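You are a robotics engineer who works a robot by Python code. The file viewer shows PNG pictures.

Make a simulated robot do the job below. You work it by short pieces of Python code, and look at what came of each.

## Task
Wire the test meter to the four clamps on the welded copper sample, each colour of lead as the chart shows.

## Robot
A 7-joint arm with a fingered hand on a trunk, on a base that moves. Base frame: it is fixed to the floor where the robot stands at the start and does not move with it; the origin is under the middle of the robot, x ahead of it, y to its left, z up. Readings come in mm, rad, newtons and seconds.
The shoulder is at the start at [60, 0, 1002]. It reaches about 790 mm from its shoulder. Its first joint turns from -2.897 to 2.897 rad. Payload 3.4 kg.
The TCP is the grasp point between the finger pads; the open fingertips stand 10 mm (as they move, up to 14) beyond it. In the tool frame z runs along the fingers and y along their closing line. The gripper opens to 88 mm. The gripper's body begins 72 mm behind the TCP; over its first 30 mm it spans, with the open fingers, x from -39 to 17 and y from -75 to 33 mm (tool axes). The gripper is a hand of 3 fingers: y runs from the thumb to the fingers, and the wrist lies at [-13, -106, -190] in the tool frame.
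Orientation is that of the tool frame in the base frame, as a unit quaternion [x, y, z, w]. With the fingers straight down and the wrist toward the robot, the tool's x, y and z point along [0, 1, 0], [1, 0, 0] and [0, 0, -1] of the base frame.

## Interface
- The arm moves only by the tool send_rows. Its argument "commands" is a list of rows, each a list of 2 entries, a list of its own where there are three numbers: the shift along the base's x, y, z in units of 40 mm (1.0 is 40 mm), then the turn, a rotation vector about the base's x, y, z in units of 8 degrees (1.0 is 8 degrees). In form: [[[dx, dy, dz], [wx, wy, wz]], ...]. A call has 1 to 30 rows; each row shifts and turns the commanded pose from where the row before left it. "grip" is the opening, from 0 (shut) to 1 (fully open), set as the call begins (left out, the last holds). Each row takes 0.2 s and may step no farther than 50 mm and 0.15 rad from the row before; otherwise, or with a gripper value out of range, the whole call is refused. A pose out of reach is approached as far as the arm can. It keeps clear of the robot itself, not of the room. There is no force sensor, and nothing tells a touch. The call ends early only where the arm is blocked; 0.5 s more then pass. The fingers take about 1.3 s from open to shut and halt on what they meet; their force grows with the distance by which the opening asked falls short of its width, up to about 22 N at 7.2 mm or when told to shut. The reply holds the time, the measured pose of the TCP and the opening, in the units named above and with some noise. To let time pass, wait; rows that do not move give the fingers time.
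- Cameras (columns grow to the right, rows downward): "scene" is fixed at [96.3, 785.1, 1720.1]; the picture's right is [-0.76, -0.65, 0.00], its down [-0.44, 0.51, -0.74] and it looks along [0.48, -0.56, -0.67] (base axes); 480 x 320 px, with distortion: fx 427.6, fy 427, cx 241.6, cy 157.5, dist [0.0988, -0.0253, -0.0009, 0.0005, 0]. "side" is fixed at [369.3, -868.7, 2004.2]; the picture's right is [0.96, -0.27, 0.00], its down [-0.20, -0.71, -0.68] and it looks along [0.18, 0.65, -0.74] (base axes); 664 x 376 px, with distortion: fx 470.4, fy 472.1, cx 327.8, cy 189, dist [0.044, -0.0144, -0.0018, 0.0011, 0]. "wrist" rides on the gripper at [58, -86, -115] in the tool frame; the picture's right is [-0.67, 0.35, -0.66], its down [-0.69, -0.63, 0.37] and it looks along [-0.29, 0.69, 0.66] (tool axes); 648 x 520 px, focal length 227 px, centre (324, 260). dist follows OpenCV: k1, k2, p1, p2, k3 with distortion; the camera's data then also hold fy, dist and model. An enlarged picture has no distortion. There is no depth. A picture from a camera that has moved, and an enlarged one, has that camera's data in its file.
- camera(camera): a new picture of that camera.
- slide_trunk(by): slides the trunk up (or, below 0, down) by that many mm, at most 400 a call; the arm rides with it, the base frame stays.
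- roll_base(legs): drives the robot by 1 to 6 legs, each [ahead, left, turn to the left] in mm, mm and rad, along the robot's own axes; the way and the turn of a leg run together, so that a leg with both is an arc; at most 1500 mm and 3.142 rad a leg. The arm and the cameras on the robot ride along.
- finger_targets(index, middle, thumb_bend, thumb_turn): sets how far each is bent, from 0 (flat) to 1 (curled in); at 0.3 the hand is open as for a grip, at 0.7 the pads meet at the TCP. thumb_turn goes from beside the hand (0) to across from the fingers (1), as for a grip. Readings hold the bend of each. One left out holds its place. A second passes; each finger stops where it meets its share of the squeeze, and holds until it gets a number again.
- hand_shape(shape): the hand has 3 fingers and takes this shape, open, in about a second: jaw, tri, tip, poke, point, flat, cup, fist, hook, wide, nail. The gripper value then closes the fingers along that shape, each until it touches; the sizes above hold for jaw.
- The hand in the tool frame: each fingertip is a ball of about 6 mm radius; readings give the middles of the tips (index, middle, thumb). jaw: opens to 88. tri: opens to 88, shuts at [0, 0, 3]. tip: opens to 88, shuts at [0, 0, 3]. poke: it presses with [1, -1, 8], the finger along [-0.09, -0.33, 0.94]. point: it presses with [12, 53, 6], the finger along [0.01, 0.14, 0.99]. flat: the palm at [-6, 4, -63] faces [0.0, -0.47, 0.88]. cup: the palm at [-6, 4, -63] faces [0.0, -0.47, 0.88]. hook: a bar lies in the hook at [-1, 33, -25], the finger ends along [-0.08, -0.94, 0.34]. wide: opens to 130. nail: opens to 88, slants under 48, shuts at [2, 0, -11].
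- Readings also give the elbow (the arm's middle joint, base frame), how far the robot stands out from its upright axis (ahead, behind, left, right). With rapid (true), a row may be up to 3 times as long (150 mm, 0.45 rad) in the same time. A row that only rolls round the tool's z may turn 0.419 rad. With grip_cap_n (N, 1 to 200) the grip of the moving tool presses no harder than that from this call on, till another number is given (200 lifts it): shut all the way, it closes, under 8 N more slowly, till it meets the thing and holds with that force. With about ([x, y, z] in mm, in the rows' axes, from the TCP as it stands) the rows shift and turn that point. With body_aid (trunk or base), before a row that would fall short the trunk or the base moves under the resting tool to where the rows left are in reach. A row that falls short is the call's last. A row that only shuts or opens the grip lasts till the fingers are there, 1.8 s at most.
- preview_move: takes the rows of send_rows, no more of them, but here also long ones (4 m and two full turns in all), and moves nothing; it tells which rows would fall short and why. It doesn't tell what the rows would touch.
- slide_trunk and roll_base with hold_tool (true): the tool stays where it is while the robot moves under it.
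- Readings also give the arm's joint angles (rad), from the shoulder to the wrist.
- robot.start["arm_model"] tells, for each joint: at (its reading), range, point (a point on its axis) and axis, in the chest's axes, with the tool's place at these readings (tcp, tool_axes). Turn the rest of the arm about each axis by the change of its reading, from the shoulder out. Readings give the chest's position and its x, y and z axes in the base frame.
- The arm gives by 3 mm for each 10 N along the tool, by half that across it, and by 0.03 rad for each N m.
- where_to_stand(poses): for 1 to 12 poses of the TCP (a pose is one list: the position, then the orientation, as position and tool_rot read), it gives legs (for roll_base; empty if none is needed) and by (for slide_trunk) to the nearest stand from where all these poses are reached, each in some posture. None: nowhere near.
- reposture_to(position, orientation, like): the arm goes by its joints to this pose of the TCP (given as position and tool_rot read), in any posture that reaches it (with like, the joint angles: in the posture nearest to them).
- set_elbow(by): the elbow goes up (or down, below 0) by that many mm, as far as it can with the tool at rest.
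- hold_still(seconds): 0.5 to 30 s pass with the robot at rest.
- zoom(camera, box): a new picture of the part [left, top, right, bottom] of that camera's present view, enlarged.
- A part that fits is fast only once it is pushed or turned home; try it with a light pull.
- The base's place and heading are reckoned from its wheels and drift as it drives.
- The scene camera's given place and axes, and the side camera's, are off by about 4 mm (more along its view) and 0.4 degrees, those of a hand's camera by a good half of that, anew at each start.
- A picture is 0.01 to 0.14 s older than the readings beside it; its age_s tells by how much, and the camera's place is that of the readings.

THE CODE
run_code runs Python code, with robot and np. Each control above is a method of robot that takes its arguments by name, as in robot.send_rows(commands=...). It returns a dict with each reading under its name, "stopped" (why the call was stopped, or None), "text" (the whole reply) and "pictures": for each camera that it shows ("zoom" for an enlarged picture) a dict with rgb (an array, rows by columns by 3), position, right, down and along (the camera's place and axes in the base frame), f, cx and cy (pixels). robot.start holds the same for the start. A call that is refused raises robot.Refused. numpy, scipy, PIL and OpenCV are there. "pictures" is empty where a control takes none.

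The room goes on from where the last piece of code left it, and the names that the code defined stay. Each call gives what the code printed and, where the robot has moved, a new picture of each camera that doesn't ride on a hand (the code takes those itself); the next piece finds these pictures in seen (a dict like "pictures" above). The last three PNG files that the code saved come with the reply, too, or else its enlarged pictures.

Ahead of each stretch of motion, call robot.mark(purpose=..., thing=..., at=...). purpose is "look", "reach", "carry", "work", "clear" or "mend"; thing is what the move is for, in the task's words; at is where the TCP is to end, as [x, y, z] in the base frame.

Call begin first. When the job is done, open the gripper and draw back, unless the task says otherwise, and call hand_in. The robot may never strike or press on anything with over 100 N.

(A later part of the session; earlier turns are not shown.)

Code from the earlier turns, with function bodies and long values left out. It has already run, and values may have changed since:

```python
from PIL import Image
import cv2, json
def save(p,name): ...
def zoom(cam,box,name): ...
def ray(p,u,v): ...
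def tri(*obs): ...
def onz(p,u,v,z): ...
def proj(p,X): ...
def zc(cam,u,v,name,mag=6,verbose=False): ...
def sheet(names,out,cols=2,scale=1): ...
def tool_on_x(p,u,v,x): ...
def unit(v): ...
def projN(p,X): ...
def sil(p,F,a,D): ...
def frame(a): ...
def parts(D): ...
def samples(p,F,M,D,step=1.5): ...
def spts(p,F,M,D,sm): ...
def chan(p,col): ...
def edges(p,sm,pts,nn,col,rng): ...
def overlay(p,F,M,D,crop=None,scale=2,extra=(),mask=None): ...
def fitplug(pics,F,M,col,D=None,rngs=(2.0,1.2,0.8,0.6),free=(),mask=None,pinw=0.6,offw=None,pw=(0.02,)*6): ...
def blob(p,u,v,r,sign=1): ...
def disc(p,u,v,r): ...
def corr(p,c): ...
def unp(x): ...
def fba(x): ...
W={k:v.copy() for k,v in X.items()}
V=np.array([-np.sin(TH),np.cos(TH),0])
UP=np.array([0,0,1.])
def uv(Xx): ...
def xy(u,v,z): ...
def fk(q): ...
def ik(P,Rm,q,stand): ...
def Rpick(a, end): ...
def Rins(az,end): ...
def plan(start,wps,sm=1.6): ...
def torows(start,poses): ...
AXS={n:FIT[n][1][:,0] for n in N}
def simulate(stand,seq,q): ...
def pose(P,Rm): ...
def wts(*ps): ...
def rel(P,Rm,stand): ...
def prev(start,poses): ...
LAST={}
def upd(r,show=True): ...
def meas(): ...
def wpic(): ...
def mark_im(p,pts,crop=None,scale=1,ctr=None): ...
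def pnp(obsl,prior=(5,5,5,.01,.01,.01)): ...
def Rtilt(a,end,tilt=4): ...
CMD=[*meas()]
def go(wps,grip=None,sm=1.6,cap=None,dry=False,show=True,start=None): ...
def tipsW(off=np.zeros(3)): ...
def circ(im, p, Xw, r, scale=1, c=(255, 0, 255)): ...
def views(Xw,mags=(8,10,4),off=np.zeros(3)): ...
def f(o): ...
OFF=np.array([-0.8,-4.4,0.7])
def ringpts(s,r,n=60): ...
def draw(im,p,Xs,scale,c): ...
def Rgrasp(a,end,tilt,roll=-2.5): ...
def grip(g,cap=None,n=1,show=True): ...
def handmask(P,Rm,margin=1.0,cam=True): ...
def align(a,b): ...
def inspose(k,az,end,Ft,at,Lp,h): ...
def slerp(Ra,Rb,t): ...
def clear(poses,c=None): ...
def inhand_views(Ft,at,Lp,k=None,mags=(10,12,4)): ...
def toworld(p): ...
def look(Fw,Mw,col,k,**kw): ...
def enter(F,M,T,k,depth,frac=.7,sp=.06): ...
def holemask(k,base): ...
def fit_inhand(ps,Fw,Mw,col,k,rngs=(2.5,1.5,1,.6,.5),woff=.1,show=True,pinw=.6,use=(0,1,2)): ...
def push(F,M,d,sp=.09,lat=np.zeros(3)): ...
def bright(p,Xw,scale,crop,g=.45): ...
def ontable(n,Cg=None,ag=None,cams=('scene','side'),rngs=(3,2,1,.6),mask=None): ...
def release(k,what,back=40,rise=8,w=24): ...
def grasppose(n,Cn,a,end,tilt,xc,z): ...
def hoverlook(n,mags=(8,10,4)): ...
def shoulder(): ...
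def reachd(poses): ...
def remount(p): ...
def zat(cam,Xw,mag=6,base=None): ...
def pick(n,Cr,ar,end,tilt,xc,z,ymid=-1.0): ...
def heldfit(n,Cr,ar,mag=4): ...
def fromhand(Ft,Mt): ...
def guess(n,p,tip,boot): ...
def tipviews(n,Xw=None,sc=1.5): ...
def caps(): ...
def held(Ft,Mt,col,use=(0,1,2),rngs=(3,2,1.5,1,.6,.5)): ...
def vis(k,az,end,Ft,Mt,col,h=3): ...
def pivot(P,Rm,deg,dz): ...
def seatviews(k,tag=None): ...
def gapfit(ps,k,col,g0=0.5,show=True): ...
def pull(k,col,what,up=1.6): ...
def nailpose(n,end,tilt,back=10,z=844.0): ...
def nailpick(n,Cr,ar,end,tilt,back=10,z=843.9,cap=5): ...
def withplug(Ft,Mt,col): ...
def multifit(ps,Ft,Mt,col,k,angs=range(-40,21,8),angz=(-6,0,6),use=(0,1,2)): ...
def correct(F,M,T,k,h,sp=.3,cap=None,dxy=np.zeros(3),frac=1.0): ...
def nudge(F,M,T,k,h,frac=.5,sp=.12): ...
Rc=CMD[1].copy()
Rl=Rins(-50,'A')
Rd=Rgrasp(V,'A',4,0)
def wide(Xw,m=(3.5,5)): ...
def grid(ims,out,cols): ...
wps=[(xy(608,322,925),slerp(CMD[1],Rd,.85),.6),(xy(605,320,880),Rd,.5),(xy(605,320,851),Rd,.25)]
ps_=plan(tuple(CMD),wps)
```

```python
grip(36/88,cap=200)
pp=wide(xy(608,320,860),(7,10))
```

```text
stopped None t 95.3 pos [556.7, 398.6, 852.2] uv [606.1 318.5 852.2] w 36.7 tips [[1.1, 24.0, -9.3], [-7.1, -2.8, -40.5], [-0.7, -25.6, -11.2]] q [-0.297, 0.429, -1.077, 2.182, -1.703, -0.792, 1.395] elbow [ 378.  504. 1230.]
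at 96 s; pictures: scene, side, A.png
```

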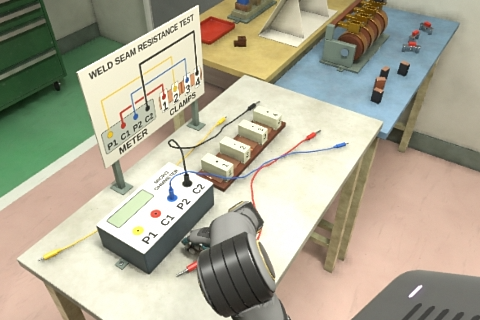

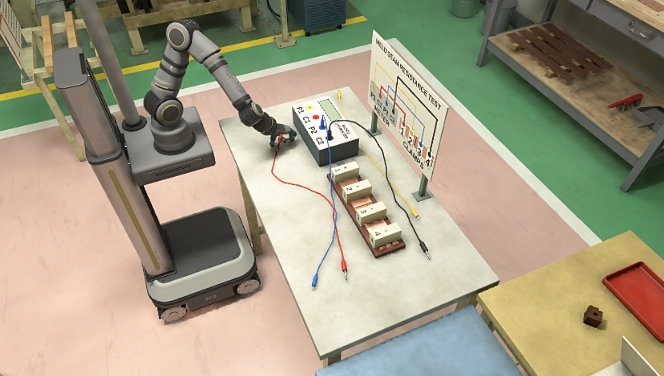

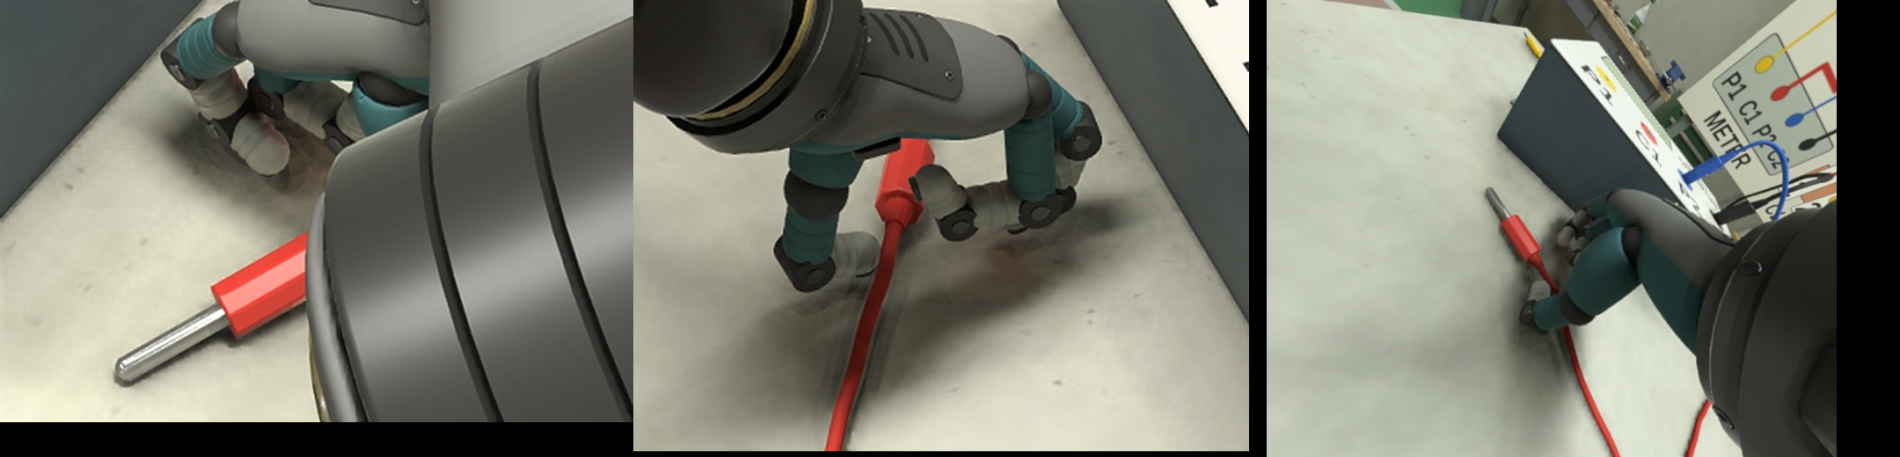

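```python
pa=pp[0];Tg=onz(pa,120/.91/1.5,372/.91/1.5,858.6);Fg=onz(pa,226/.91/1.5,312/.91/1.5,858.6);ag=unit(Tg-Fg);Cg=Tg-ag*44
P_,R_=meas();mk=handmask(P_+OFF,R_);pw_=toworld(zat('wrist',Cg-OFF,4));pb=zat('side',Cg,12)
Tw=onz(toworld(pp[2]),(1489-1267)/.88,190/.88,858.6);Bw=onz(toworld(pp[2]),(1539-1267)/.88,264/.88,858.6);print(uv(Tg),uv(ag),uv(Tw),uv(unit(Tw-Bw)))
ag=unit(Tw-Bw);Cg=(Tw+Bw)/2-ag*10
F,M,D,rms,pq,tot=fitplug([pb,pw_],Cg+ag*15,np.array(frame(ag)).T,'r',rngs=(5,4,3,2,1,.6),mask=mk,offw=[.3,3],pw=(.02,.02,1,.05,.02,.3),pinw=.4)
W['rA']=F-M[:,0]*15;AXS['rA']=unit(M[:,0]*[1,1,0]);print(uv(W['rA']),uv(M[:,0]),uv(M[:,1]),rms,tot)
grid([overlay(p,F,M,D,scale=1,mask=mk) for p in pq],'A.png',2)
```

```text
[624.04325777 381.29255363 858.6       ] [0.37356641 0.92760344 0.        ] [620.0189602  379.90256525 858.6       ] [0.32619739 0.94530168 0.        ]
[605.58643971 341.98087272 860.89651937] [ 0.43180094  0.89028796 -0.14469038] [0.20023611 0.06179536 0.97779693] 0.12018888774476472 [[-1.73541802  0.26706083]
 [ 0.01625918 -0.01389123]]
at 96 s; pictures: A.png
```

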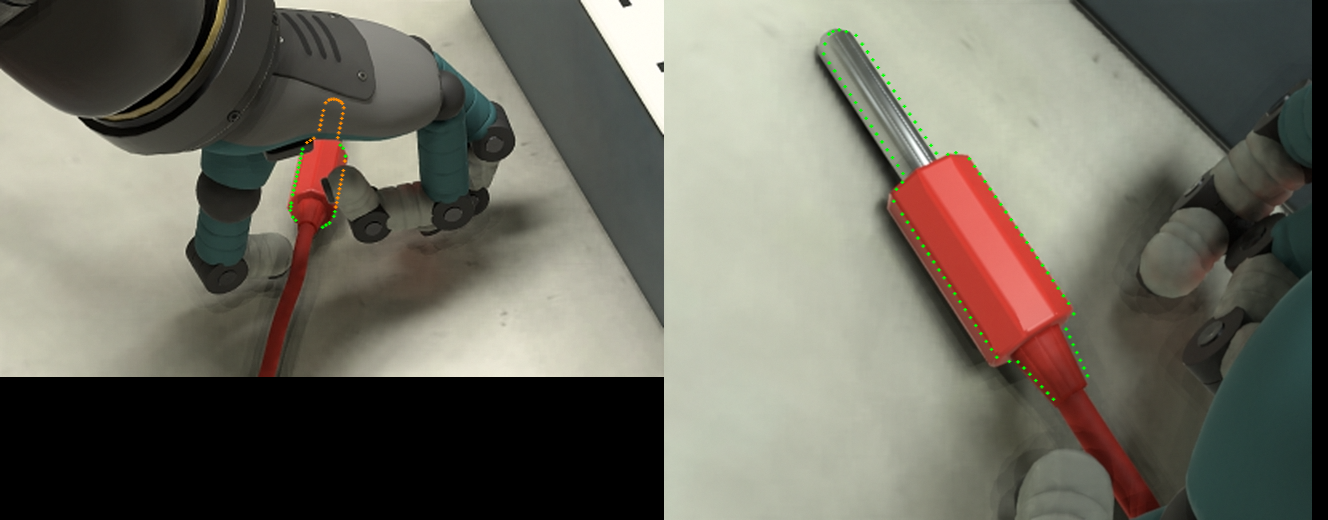

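```python
ag=unit(xy(.37,.93,0));Cg=xy(606,341,858.6)
Rg=Rgrasp(ag,'A',4);Pg=Cg-OFF-Rg@np.array([3,-1,3]);Pg[2]=860
go([(CMD[0]+xy(-8,0,3),CMD[1],.2),(CMD[0]+xy(-8,2,22),CMD[1],.5),(Pg+UP*30,Rg,.8)],sm=1,grip=44/88)
upd(robot.hand_shape(shape='jaw'))
W['rA']=Cg;AXS['rA']=ag
Cr,ar=hoverlook('rA')
```

```text
stopped None t 98.4 pos [554.8, 421.4, 889.2] uv [607.3 341.3 889.2] w 42.9 tips [[0.8, 27.7, -9.4], [-7.0, -3.1, -38.9], [0.4, -28.9, -10.9]] q [-1.122, 0.093, -1.672, 2.335, -2.07, -0.272, 2.054] elbow [ 288.  503. 1264.]
7 rows; meas-cmd [ 0.4 -0.6 -0.8] [6. 4. 4.]
stopped None t 99.3 pos [554.8, 421.4, 889.1] uv [607.3 341.3 889.1] w 82.7 tips [[6.0, 50.4, 2.6], [-9.3, 43.3, 4.5], [1.4, -48.5, 1.8]] q [-1.124, 0.093, -1.674, 2.335, -2.068, -0.272, 2.053] elbow [ 288.  503. 1264.]
rA wrist sees shift [-1.7 -0.9  0.2] axis [ 0.345  0.939 -0.007] rms 0.13
at 99 s; pictures: scene, side, A.png
```

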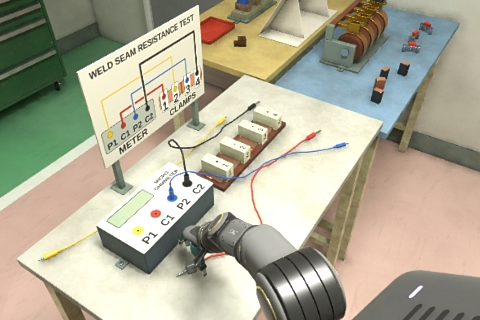

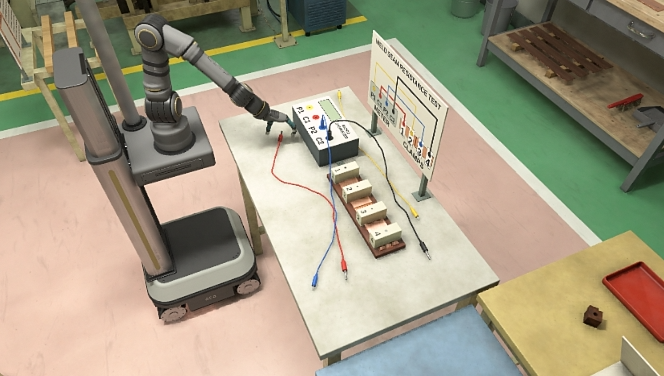

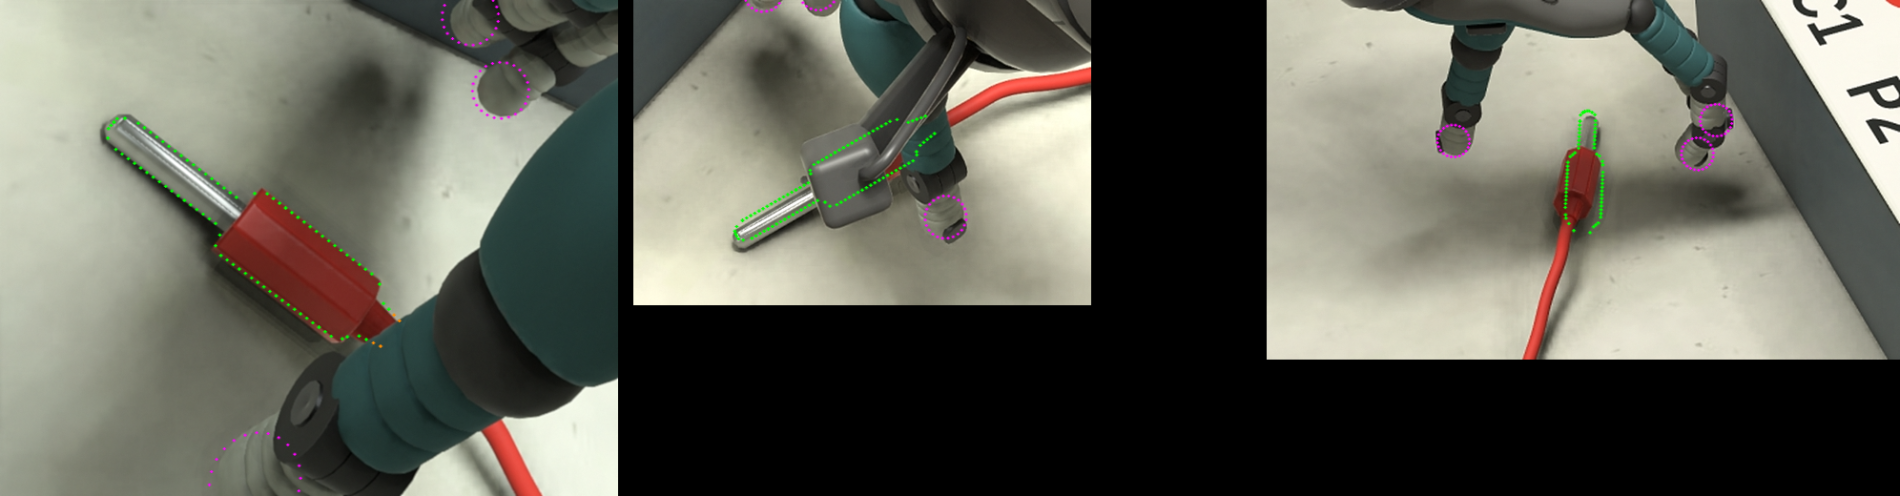

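```python
P_,R_=meas();mk=handmask(P_+OFF,R_,margin=2)
ps=views(W['rA'],mags=(12,16,4),off=OFF);ps[2]=toworld(ps[2]);best=None
for sl in(-.1,-.16,-.22):
  for yw in(.4,.47):
    a=unit(xy(yw,.9,sl));Tp=xy(624,381,855.5);F=Tp-a*29
    r=fitplug(ps,F,np.array(frame(a)).T,'r',rngs=(4,3,2,1,.6),mask=mk,offw=[1,1,.3],pw=(.02,)*3+(.03,.02,.02),pinw=.5)
    sc_=sum((edges(p,*samples(p,r[0],r[1],r[2])[:3],'r',2)[1]).sum() for p in r[4])
    if best is None or sc_>best[0]: best=(sc_,r)
F,M,D,rms,pq,tot=best[1];print(uv(F-M[:,0]*15),uv(M[:,0]),'tip',uv(F+M[:,0]*29),rms,tot.round(1))
grid([overlay(p,F,M,D,scale=1.2,mask=mk,crop=260) for p in pq],'A.png',3)
```

```text
[603.6207978  342.07662756 861.31523261] [ 0.43067629  0.89212493 -0.13649561] tip [622.57055451 381.33012428 855.30942571] 0.09268584867320216 [[ 0.1  0.1]
 [ 0.3 -0.1]
 [ 0.1  0.7]]
at 99 s; pictures: A.png
```

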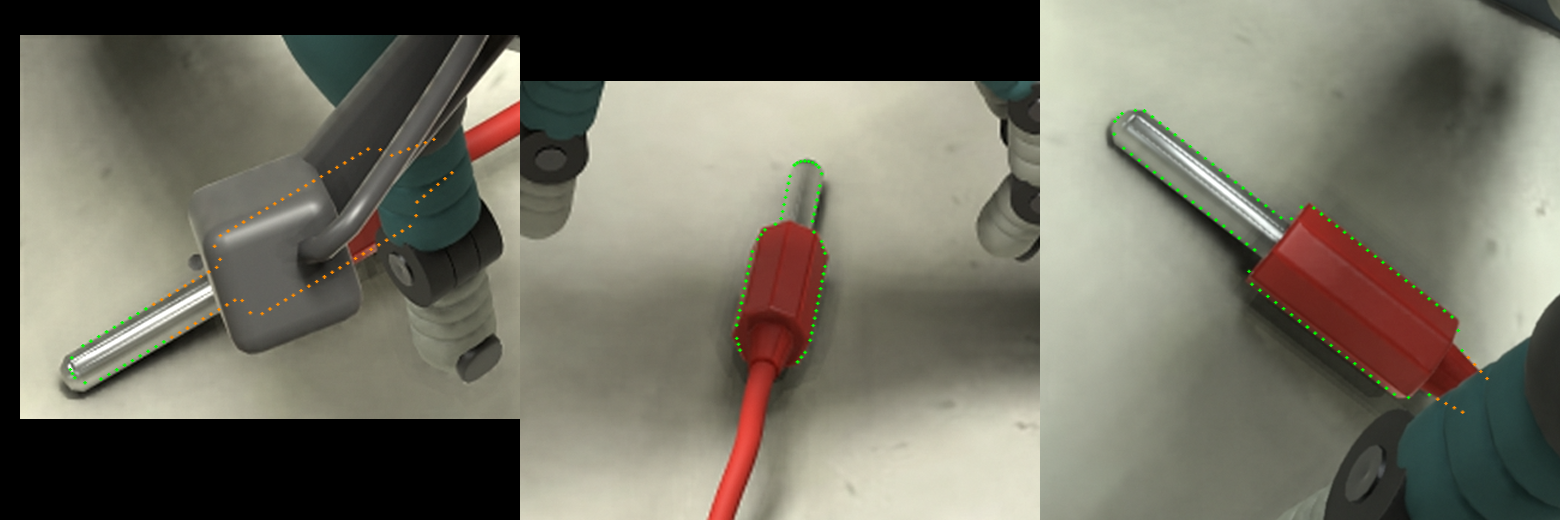

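```python
Cw=F-M[:,0]*15;ar=unit(M[:,0]*[1,1,0]);Fr,Mr=F.copy(),M.copy();print(uv(M[:,1]))
Rg=Rgrasp(ar,'A',-3.8);Pg=Cw-OFF-Rg@np.array([3,-1.5,2.9]);print(uv(Pg))
robot.mark(purpose='reach',thing="red lead's plug for the meter",at=list(map(float,Pg)))
go([(Pg+UP*12,Rg,.35),(Pg,Rg,.1)],sm=1,grip=26/88)
P_,R_=meas();mk=handmask(P_+OFF,R_,margin=1.5)
ps=views(Cw,mags=(12,16,4),off=OFF);ps[2]=toworld(ps[2])
F,M,D,rms,pq,tot=fitplug(ps[1:],Fr,Mr,'r',rngs=(3,2,1,.6),mask=mk,offw=[.1,.1],pw=(1,)*3+(1,1,1),pinw=.5);print(tot)
print('plug centre in tool',(R_.T@(Cw-OFF-P_)).round(1),(R_.T@Mr[:,0]).round(3))
ims=[]
for p,q in zip(ps[1:],pq):
    im=overlay(q,F,M,D,scale=1.2,mask=mk)
    for t in tipsW(OFF): circ(im,p,t,6,1.2)
    ims.append(im)
grid(ims,'A.png',2)
```

```text
[-0.10152611  0.19817156  0.97489511]
[605.03627829 343.20993941 863.77020971]
stopped None t 101.3 pos [553.4, 421.9, 865.0] uv [606. 342. 865.] w 25.2 tips [[5.5, 19.3, 3.4], [-8.9, 19.5, 3.7], [0.0, -20.5, 3.3]] q [-0.93, 0.178, -1.37, 2.382, -1.981, -0.082, 2.061] elbow [ 308.  520. 1254.]
8 rows; meas-cmd [ 1.1 -1.   1.2] [ 1. -1.  1.]
[[ 0.60416116 -0.17672552]
 [ 1.17448367 -0.68816787]]
plug centre in tool [ 3.7 -3.   4. ] [ 0.997 -0.002  0.072]
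at 101 s; pictures: scene, side, A.png
```

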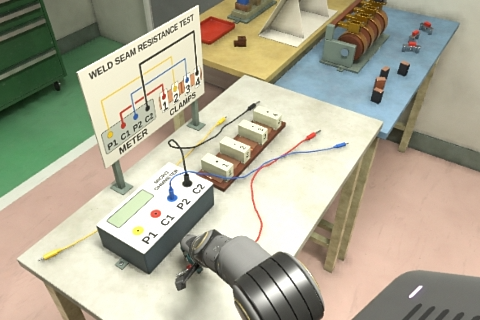

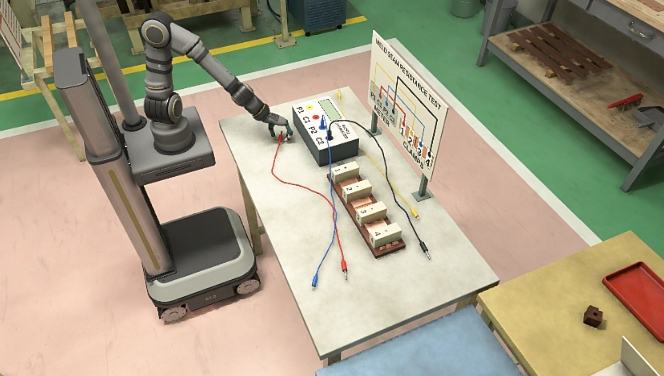

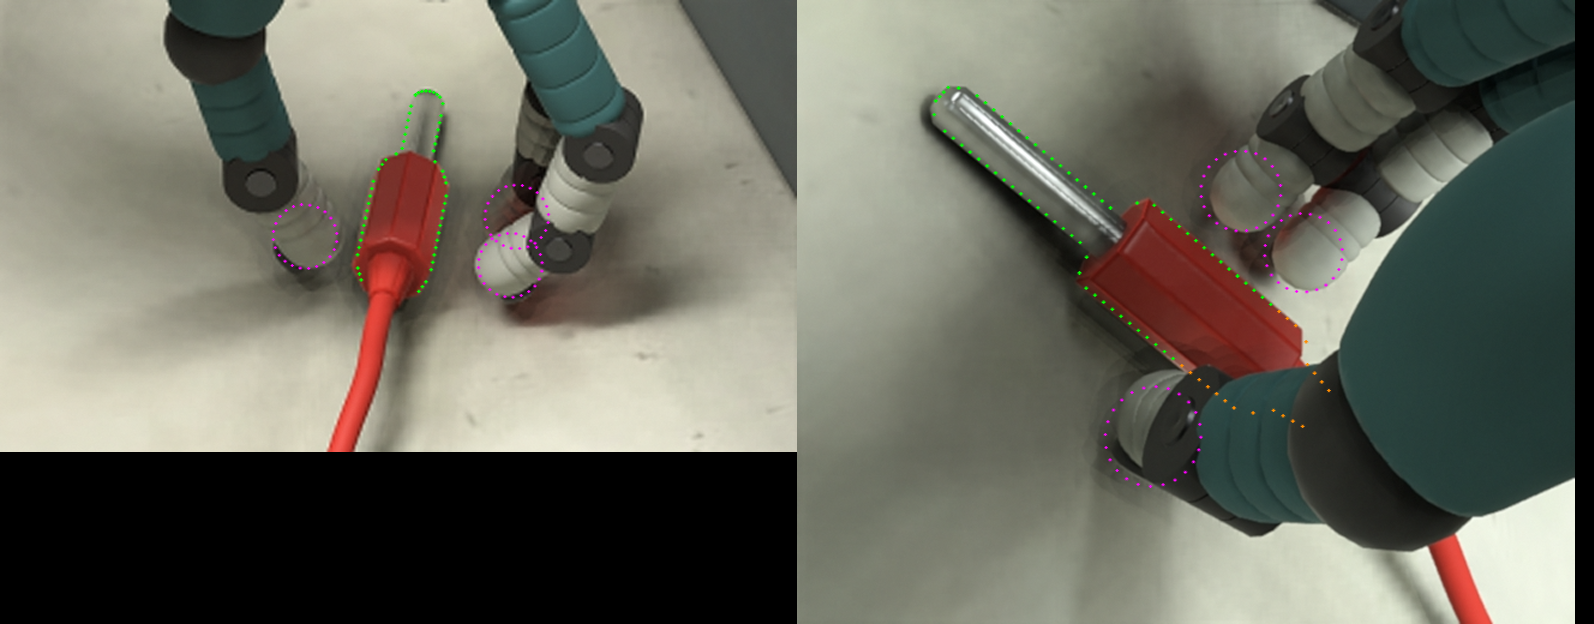

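```python
go([(CMD[0]-UP*1.2,CMD[1],.1)],sm=.3)
grip(0.0,cap=16);print(LAST['bend'])
P_,R_=meas();Ft=R_.T@(Fr-OFF-P_);Mt=R_.T@Mr;t=np.array(LAST['fingertips']);Ft[1]=((t[0,1]+t[1,1])/2+t[2,1])/2
Ft,Mt=held(Ft,Mt,'r',use=(1,2))
```

```text
stopped None t 102.0 pos [553.4, 422.4, 864.0] uv [606.1 342.5 864. ] w 25.2 tips [[5.5, 19.3, 3.4], [-8.9, 19.5, 3.7], [0.0, -20.5, 3.3]] q [-0.899, 0.169, -1.335, 2.382, -1.972, -0.075, 2.047] elbow [ 311.  519. 1258.]
1 rows; meas-cmd [ 1.1 -0.5  1.4] [ 1. -1.  1.]
stopped None t 103.3 pos [553.2, 422.6, 863.9] uv [605.9 342.7 863.9] w 10.1 tips [[6.0, 11.6, 2.7], [-10.2, 11.2, 3.4], [0.6, -10.4, 1.3]] q [-0.901, 0.168, -1.337, 2.382, -1.972, -0.073, 2.049] elbow [ 311.  519. 1258.]
[0.66, 0.66, 0.65, 1.0]
in hand [18.2  1.1  3.4] [0.997 0.011 0.078] rms 0.08 [[0.7, -0.3], [-0.0, 0.0]]
at 103 s; pictures: scene, side, A.png
```

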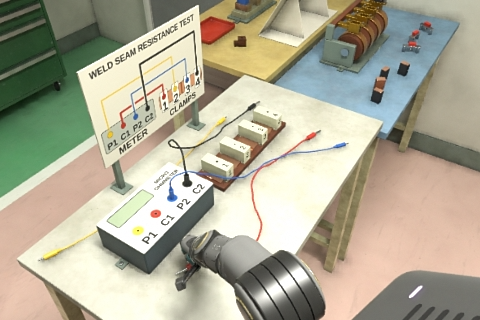

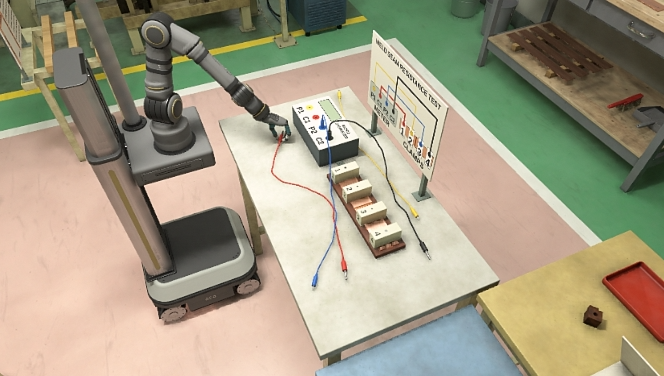

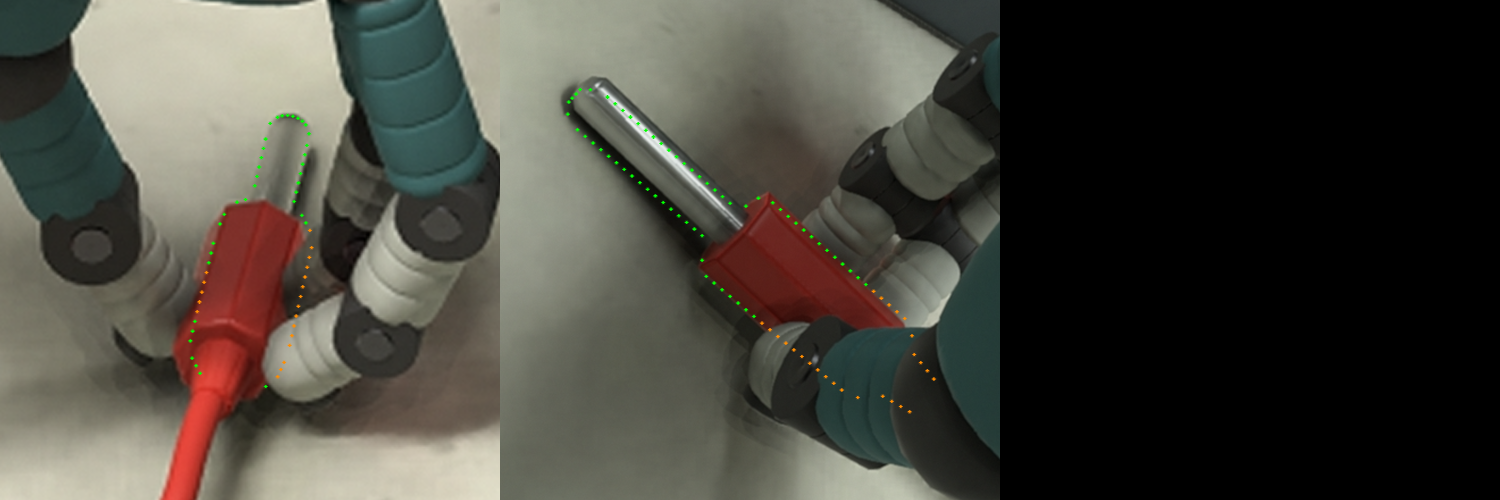

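```python
Ft=np.array([18.3,.8,2.8]);at=unit([1,.04,.05]);Mt=align(Mt[:,0],at)@Mt
for az in(-20,-30,-40,-50): print(az,vis('C1',az,'A',Ft,Mt,'r'),clear([inspose('C1',az,'A',Ft,at,29,-29)]))
Pi,Ri=inspose('C1',-32,'A',Ft,at,29,10)
robot.mark(purpose='carry',thing="red lead's plug to socket C1",at=list(map(float,Pi-UP*39)))
Pg,Rg=CMD
wps=[(Pg+UP*22,Rg,.25),(Pg+xy(12,-3,100),slerp(Rg,Ri,.12),.7),(xy(680,325,1022),slerp(Rg,Ri,.6),.9),(Pi+xy(-8,0,28),Ri,.9),(Pi,Ri,.35)]
ps_=plan(tuple(CMD),wps);print(reachd(ps_),clear(ps_,withplug(Ft,Mt,'r')))
if go(wps):
    print(LAST['bend'])
    F,M,T=look(*fromhand(Ft,Mt),'r','C1',rngs=(4,3,2,1.5,1,.6,.5))
```

```text
-20 011110 111001 111111 {'meter': [3]}
-30 111111 111101 111111 {'meter': [3]}
-40 111111 111101 111111 {'meter': [3]}
-50 111111 111101 111111 {'meter': [3]}
[277. 279. 281. 285. 291. 293. 291. 288. 286. 284. 282. 282. 282. 282.
 281. 283. 286. 292. 300. 308. 313. 315. 315.] {'meter': 10, 'table': [3, 13, 28, 53, 79, 96, 101, 105, 109, 114, 118, 123, 128, 129, 127, 121, 114, 108, 103, 98, 88, 75, 71]}
stopped None t 108.7 pos [682.1, 415.1, 993.6] uv [732.6 317.6 993.6] w 8.8 tips [[6.0, 11.6, 2.7], [-9.3, 11.2, 4.5], [0.6, -10.4, 1.3]] q [-0.634, 0.843, -1.365, 2.225, -0.524, -1.424, -0.545] elbow [ 432.  591. 1169.]
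23 rows; meas-cmd [ 0.1 -1.2  1. ] [ 5.  4. -5.]
[0.66, 0.66, 0.65, 1.0]
tip-hole uv [-0.95 -0.24 10.36] face [ 0.31 -1.03 39.32] lean deg u,v [-2.5  1.6] rms 0.07 off [ 0.4 -0.2] in tool [19.   1.1  3.1] [0.999 0.036 0.004]
at 109 s; pictures: scene, side, A.png
```

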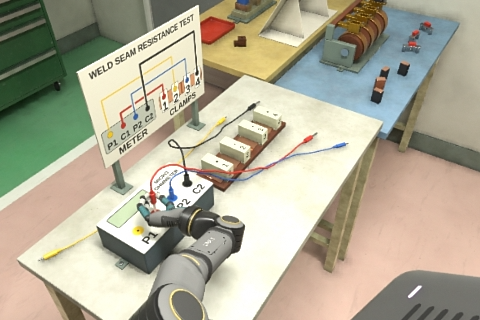

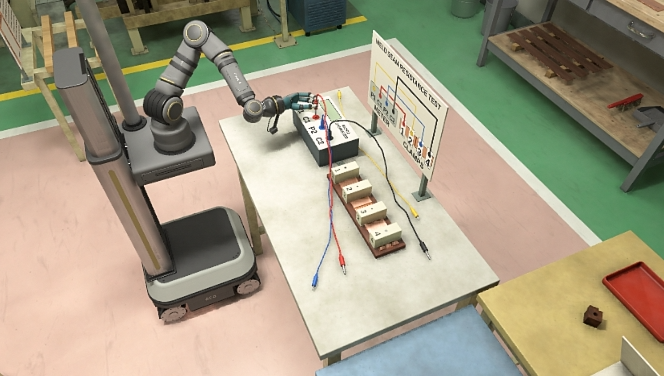

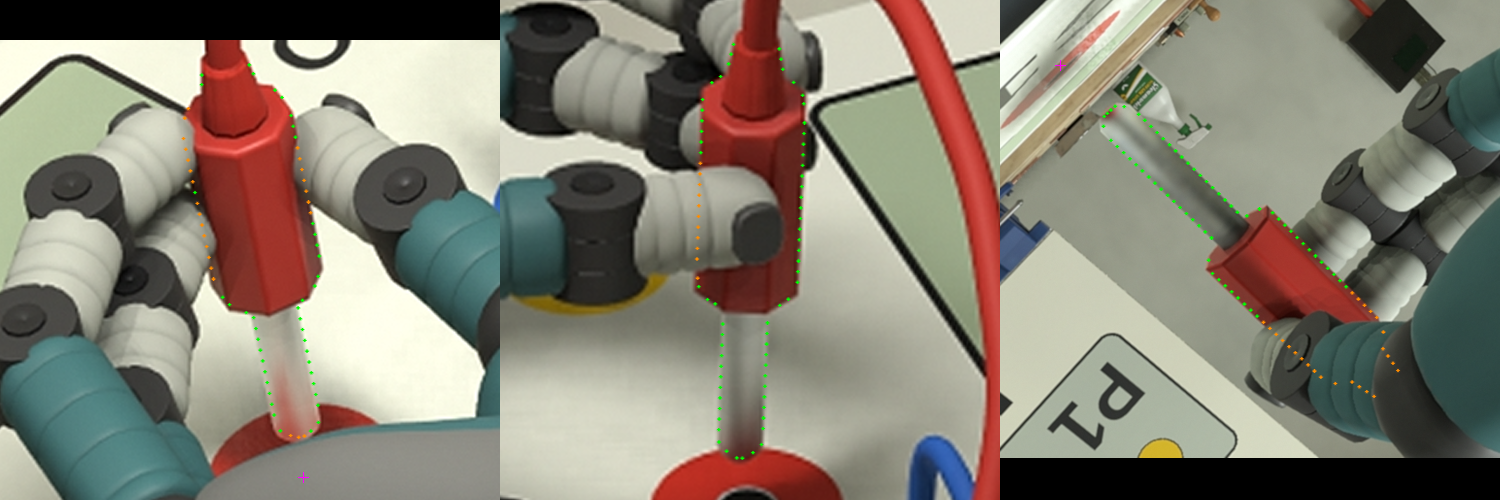

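```python
Fw,Mw=nudge(F,M,T,'C1',2.3,frac=.7,sp=.12)
F,M,T=look(Fw,Mw,'r','C1',use=(0,1))
```

```text
stopped None t 109.9 pos [682.4, 416.4, 983.5] uv [733.1 318.9 983.5] w 8.8 tips [[6.0, 11.6, 2.7], [-9.3, 11.2, 4.5], [0.6, -10.4, 1.3]] q [-0.609, 0.869, -1.316, 2.232, -0.461, -1.457, -0.599] elbow [ 438.  590. 1165.]
4 rows; meas-cmd [ 1.1 -1.  -1. ] [ 3.  6. -6.]
tip-hole uv [0.68 0.32 1.47] face [ 1.11  0.   30.46] lean deg u,v [-0.9  0.6] rms 0.06 off [ 0. -0.] in tool [17.8  1.1  2.8] [0.999 0.04  0.002]
at 110 s; pictures: scene, side, A.png
```

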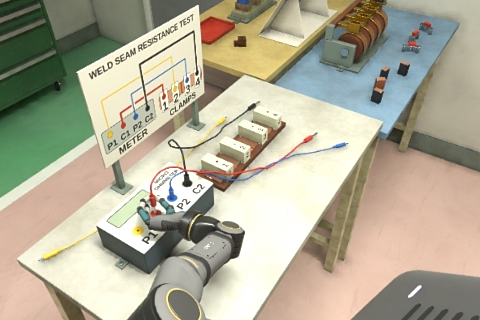

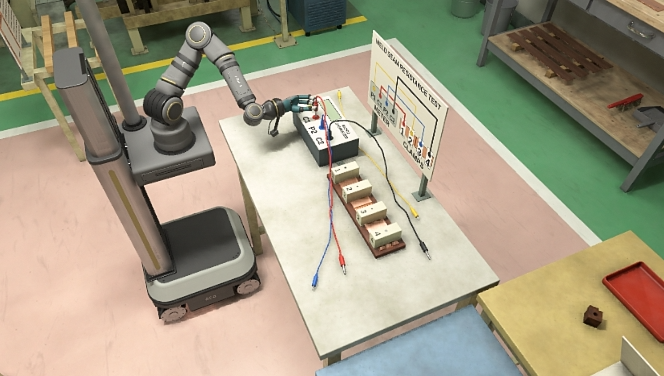

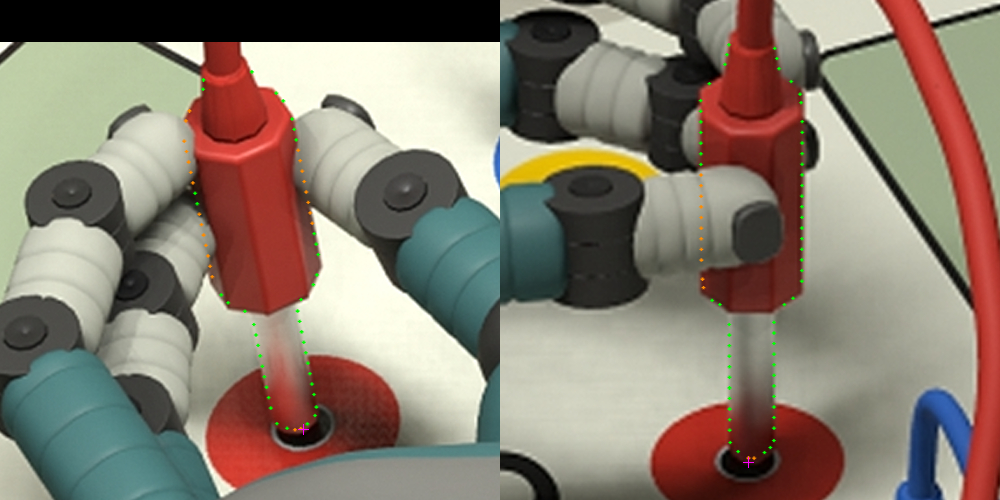

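```python
robot.mark(purpose='work',thing="press red plug into C1",at=list(map(float,CMD[0]-UP*30.5)))
def enter2(F,M,T,k,depth=3.0,gain=.8):
    P,Rm=meas();d=-(T-W[k])*[1,1,0]*gain;h=(T-W[k])[2]
    rows=[[list(map(float,(d-UP*max(0,h-1.3))/40)),[0,0,0]]]+[[[0,0,-(min(h,1.3)+depth)/3/40],[0,0,0]]]*3
    upd(robot.send_rows(commands=rows));CMD[0]=CMD[0]+d-UP*(h+depth);P2,R2=meas();print('meas-cmd',(P2-CMD[0]).round(1));dR2=R2@Rm.T
    return P2+OFF+dR2@(F-P-OFF),dR2@M
Fw,Mw=enter2(F,M,T,'C1')
F,M,T=look(Fw,Mw,'r','C1',use=(0,1))
```

```text
stopped None t 111.7 pos [681.3, 417.1, 979.7] uv [732.1 319.7 979.7] w 8.7 tips [[5.5, 10.4, 2.9], [-8.5, 10.3, 4.0], [0.6, -10.4, 1.3]] q [-0.606, 0.894, -1.311, 2.234, -0.443, -1.475, -0.592] elbow [ 439.  590. 1157.]
meas-cmd [ 0.5  0.  -0.3]
tip-hole uv [-0.24 -0.32 -3.14] face [ 0.37 -0.34 25.85] lean deg u,v [-1.2  0. ] rms 0.07 off [ 0. -0.] in tool [18.6  0.3  3.7] [1.    0.027 0.002]
at 112 s; pictures: scene, side, A.png
```

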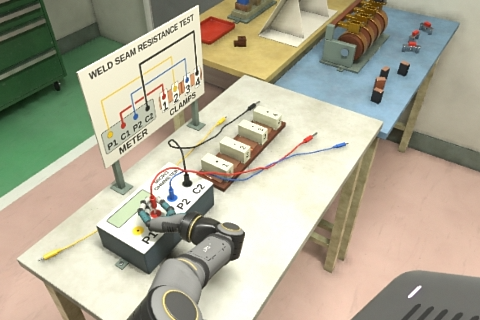

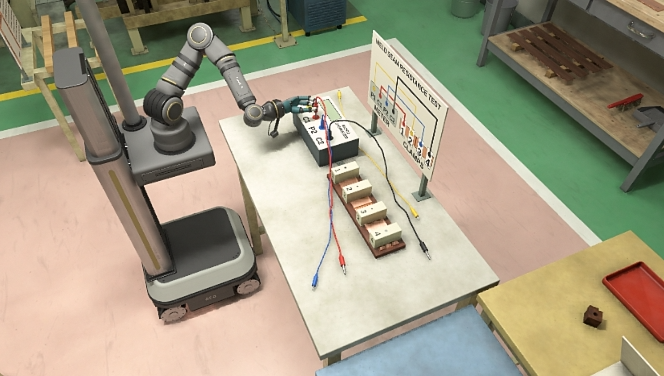

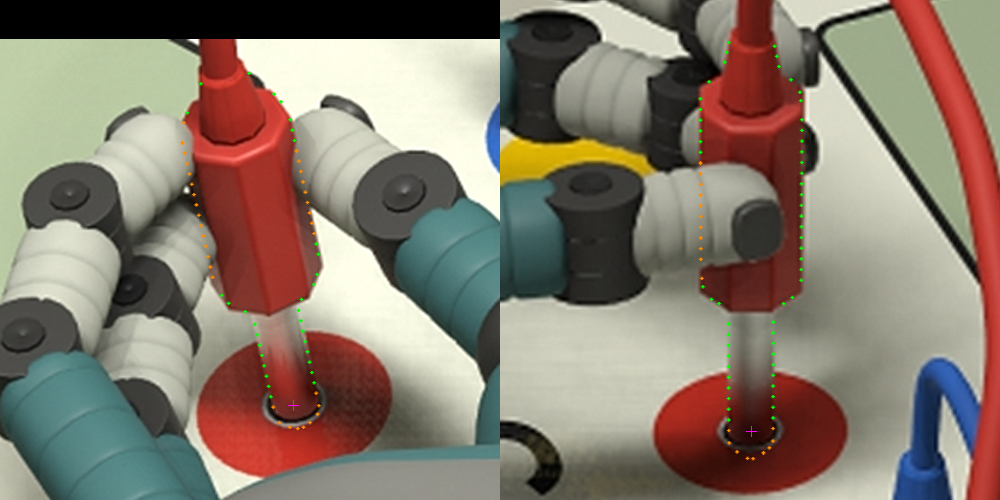

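```python
Pa,Ra=pivot(*CMD,0,14);Pb,Rb_=pivot(*CMD,2,27);Pc,Rc_=pivot(*CMD,2,31.3);print(clear([(Pb,Rb_)]))
go([(Pa,Ra,.11),(Pb,Rb_,.09),(Pc,Rc_,.04)],sm=.6,cap=200)
pa=seatviews('C1');grid(gapfit(pa,'C1','r')+[bright(p,W['C1']+UP*12,2,220,.7) for p in pa],'A.png',4)
```

```text
{'meter': [2]}
stopped None t 114.0 pos [681.2, 416.2, 953.9] uv [731.8 318.8 953.9] w 8.2 tips [[0.6, 9.8, 3.1], [-10.4, 10.0, 2.9], [-2.0, -11.9, 1.6]] q [-0.553, 0.935, -1.232, 2.229, -0.403, -1.499, -0.616] elbow [ 452.  584. 1148.]
10 rows; meas-cmd [ 0.3 -0.8  5.1] [-4. -6. -3.]
C1 shoulder [-0.03 -0.17  3.37] lean [0.4 1.4] rms 0.07
at 114 s; pictures: scene, side, A.png
```

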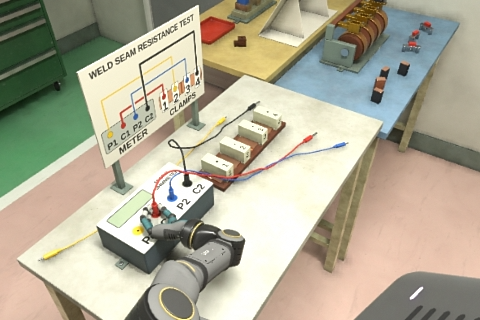

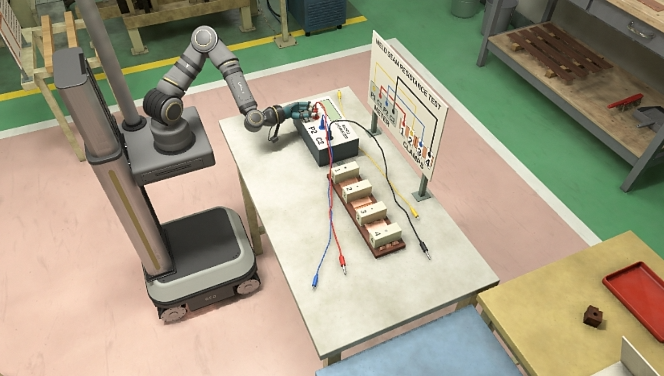

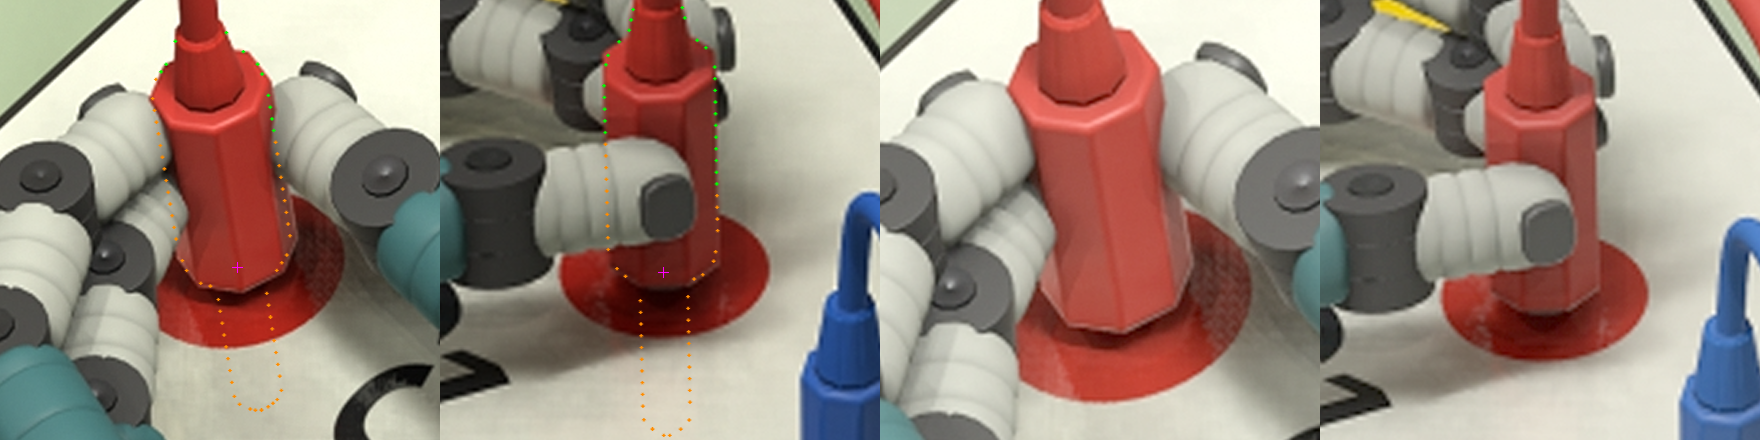

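```python
Pc,Rc_=pivot(*CMD,2.5,3.5)
go([(Pc,Rc_,.08)],sm=.6)
pa=seatviews('C1');grid(gapfit(pa,'C1','r')+[bright(p,W['C1']+UP*12,2,220,.7) for p in pa],'A.png',4)
```

```text
stopped None t 115.4 pos [680.9, 416.5, 950.4] uv [731.6 319.2 950.4] w 8.2 tips [[0.6, 9.8, 3.1], [-10.4, 10.0, 2.9], [-3.0, -12.1, 2.0]] q [-0.557, 0.925, -1.243, 2.224, -0.443, -1.473, -0.581] elbow [ 451.  585. 1148.]
5 rows; meas-cmd [ 0.  -0.6  5. ] [-2. -9. -2.]
C1 shoulder [ 0.06 -0.2   0.08] lean [-0.2  1.5] rms 0.06
at 115 s; pictures: scene, side, A.png
```

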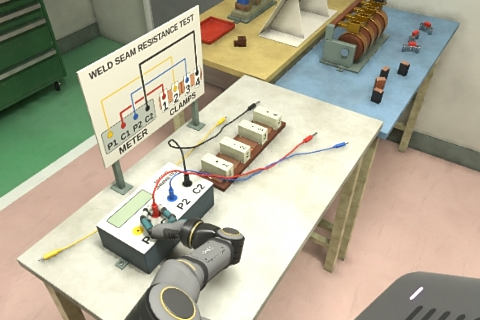

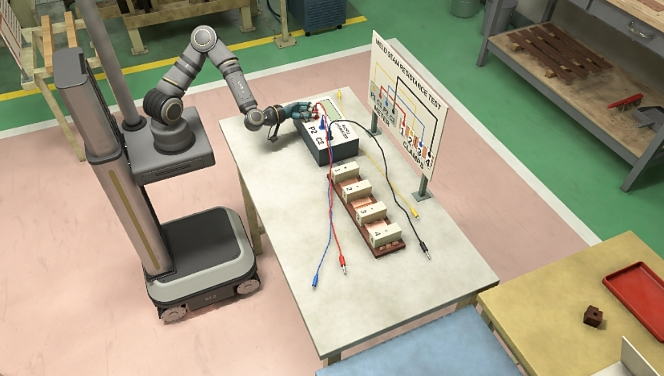

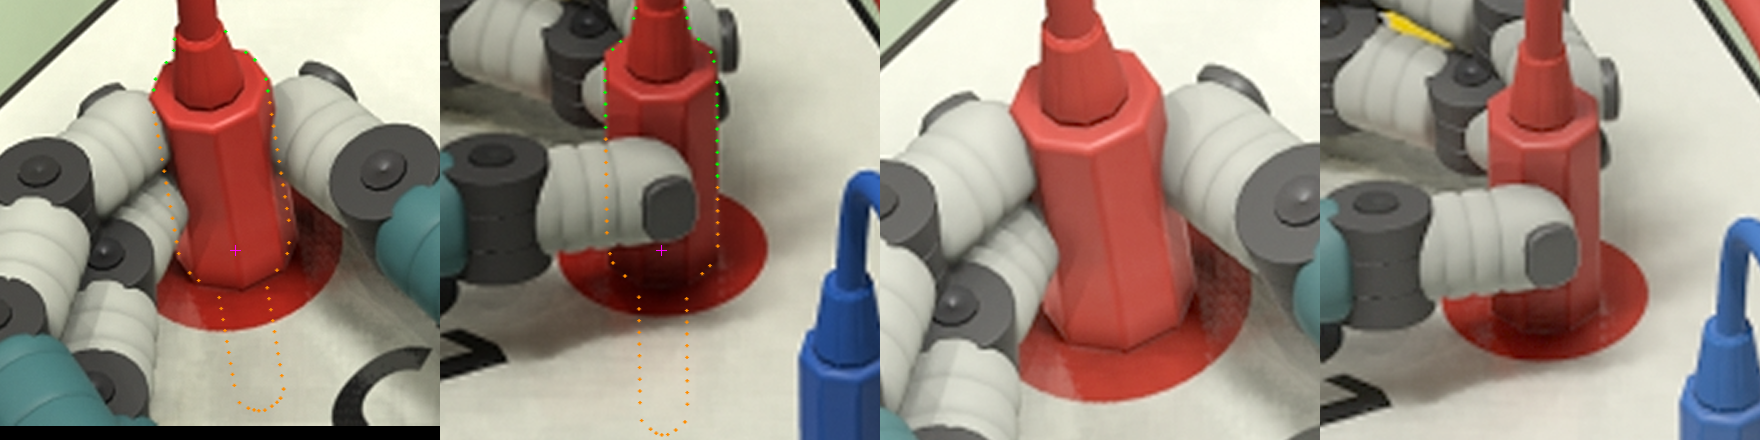

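```python
go([(CMD[0]-UP*1.3,CMD[1],.05)],sm=.3)
i1=gapfit(seatviews('C1'),'C1','r')
i2=pull('C1','r','red plug in C1',up=4.0)
i3=gapfit(seatviews('C2'),'C2','k');i4=gapfit(seatviews('P2'),'P2','b')
grid(i2+i3,'A.png',4)
```

```text
stopped None t 115.8 pos [680.7, 416.7, 950.1] uv [731.4 319.4 950.1] w 8.2 tips [[0.6, 9.8, 3.1], [-10.4, 10.0, 2.9], [-3.0, -12.1, 2.0]] q [-0.559, 0.927, -1.241, 2.225, -0.442, -1.473, -0.583] elbow [ 451.  586. 1152.]
1 rows; meas-cmd [-0.2 -0.4  6. ] [-2. -9. -2.]
C1 shoulder [ 0.01 -0.19  0.05] lean [-0.1  1.5] rms 0.06
stopped None t 117.0 pos [682.9, 416.2, 955.0] uv [733.5 318.6 955. ] w 8.7 tips [[3.6, 10.0, 2.6], [-8.4, 10.3, 3.2], [-0.9, -10.9, 2.1]] q [-0.572, 0.911, -1.262, 2.227, -0.468, -1.457, -0.569] elbow [ 449.  588. 1155.]
4 rows; meas-cmd [ 2.  -0.9  0.9] [ 1.  6. -2.]
C1 shoulder [ 0.09 -0.09  0.31] lean [-0.3  0.7] rms 0.04
C2 shoulder [ 0.13 -0.11  0.19] lean [-0.3  0.5] rms 0.06
P2 shoulder [-0.08 -0.03 -0.44] lean [-0.1  0.4] rms 0.07
at 117 s; pictures: scene, side, A.png
```

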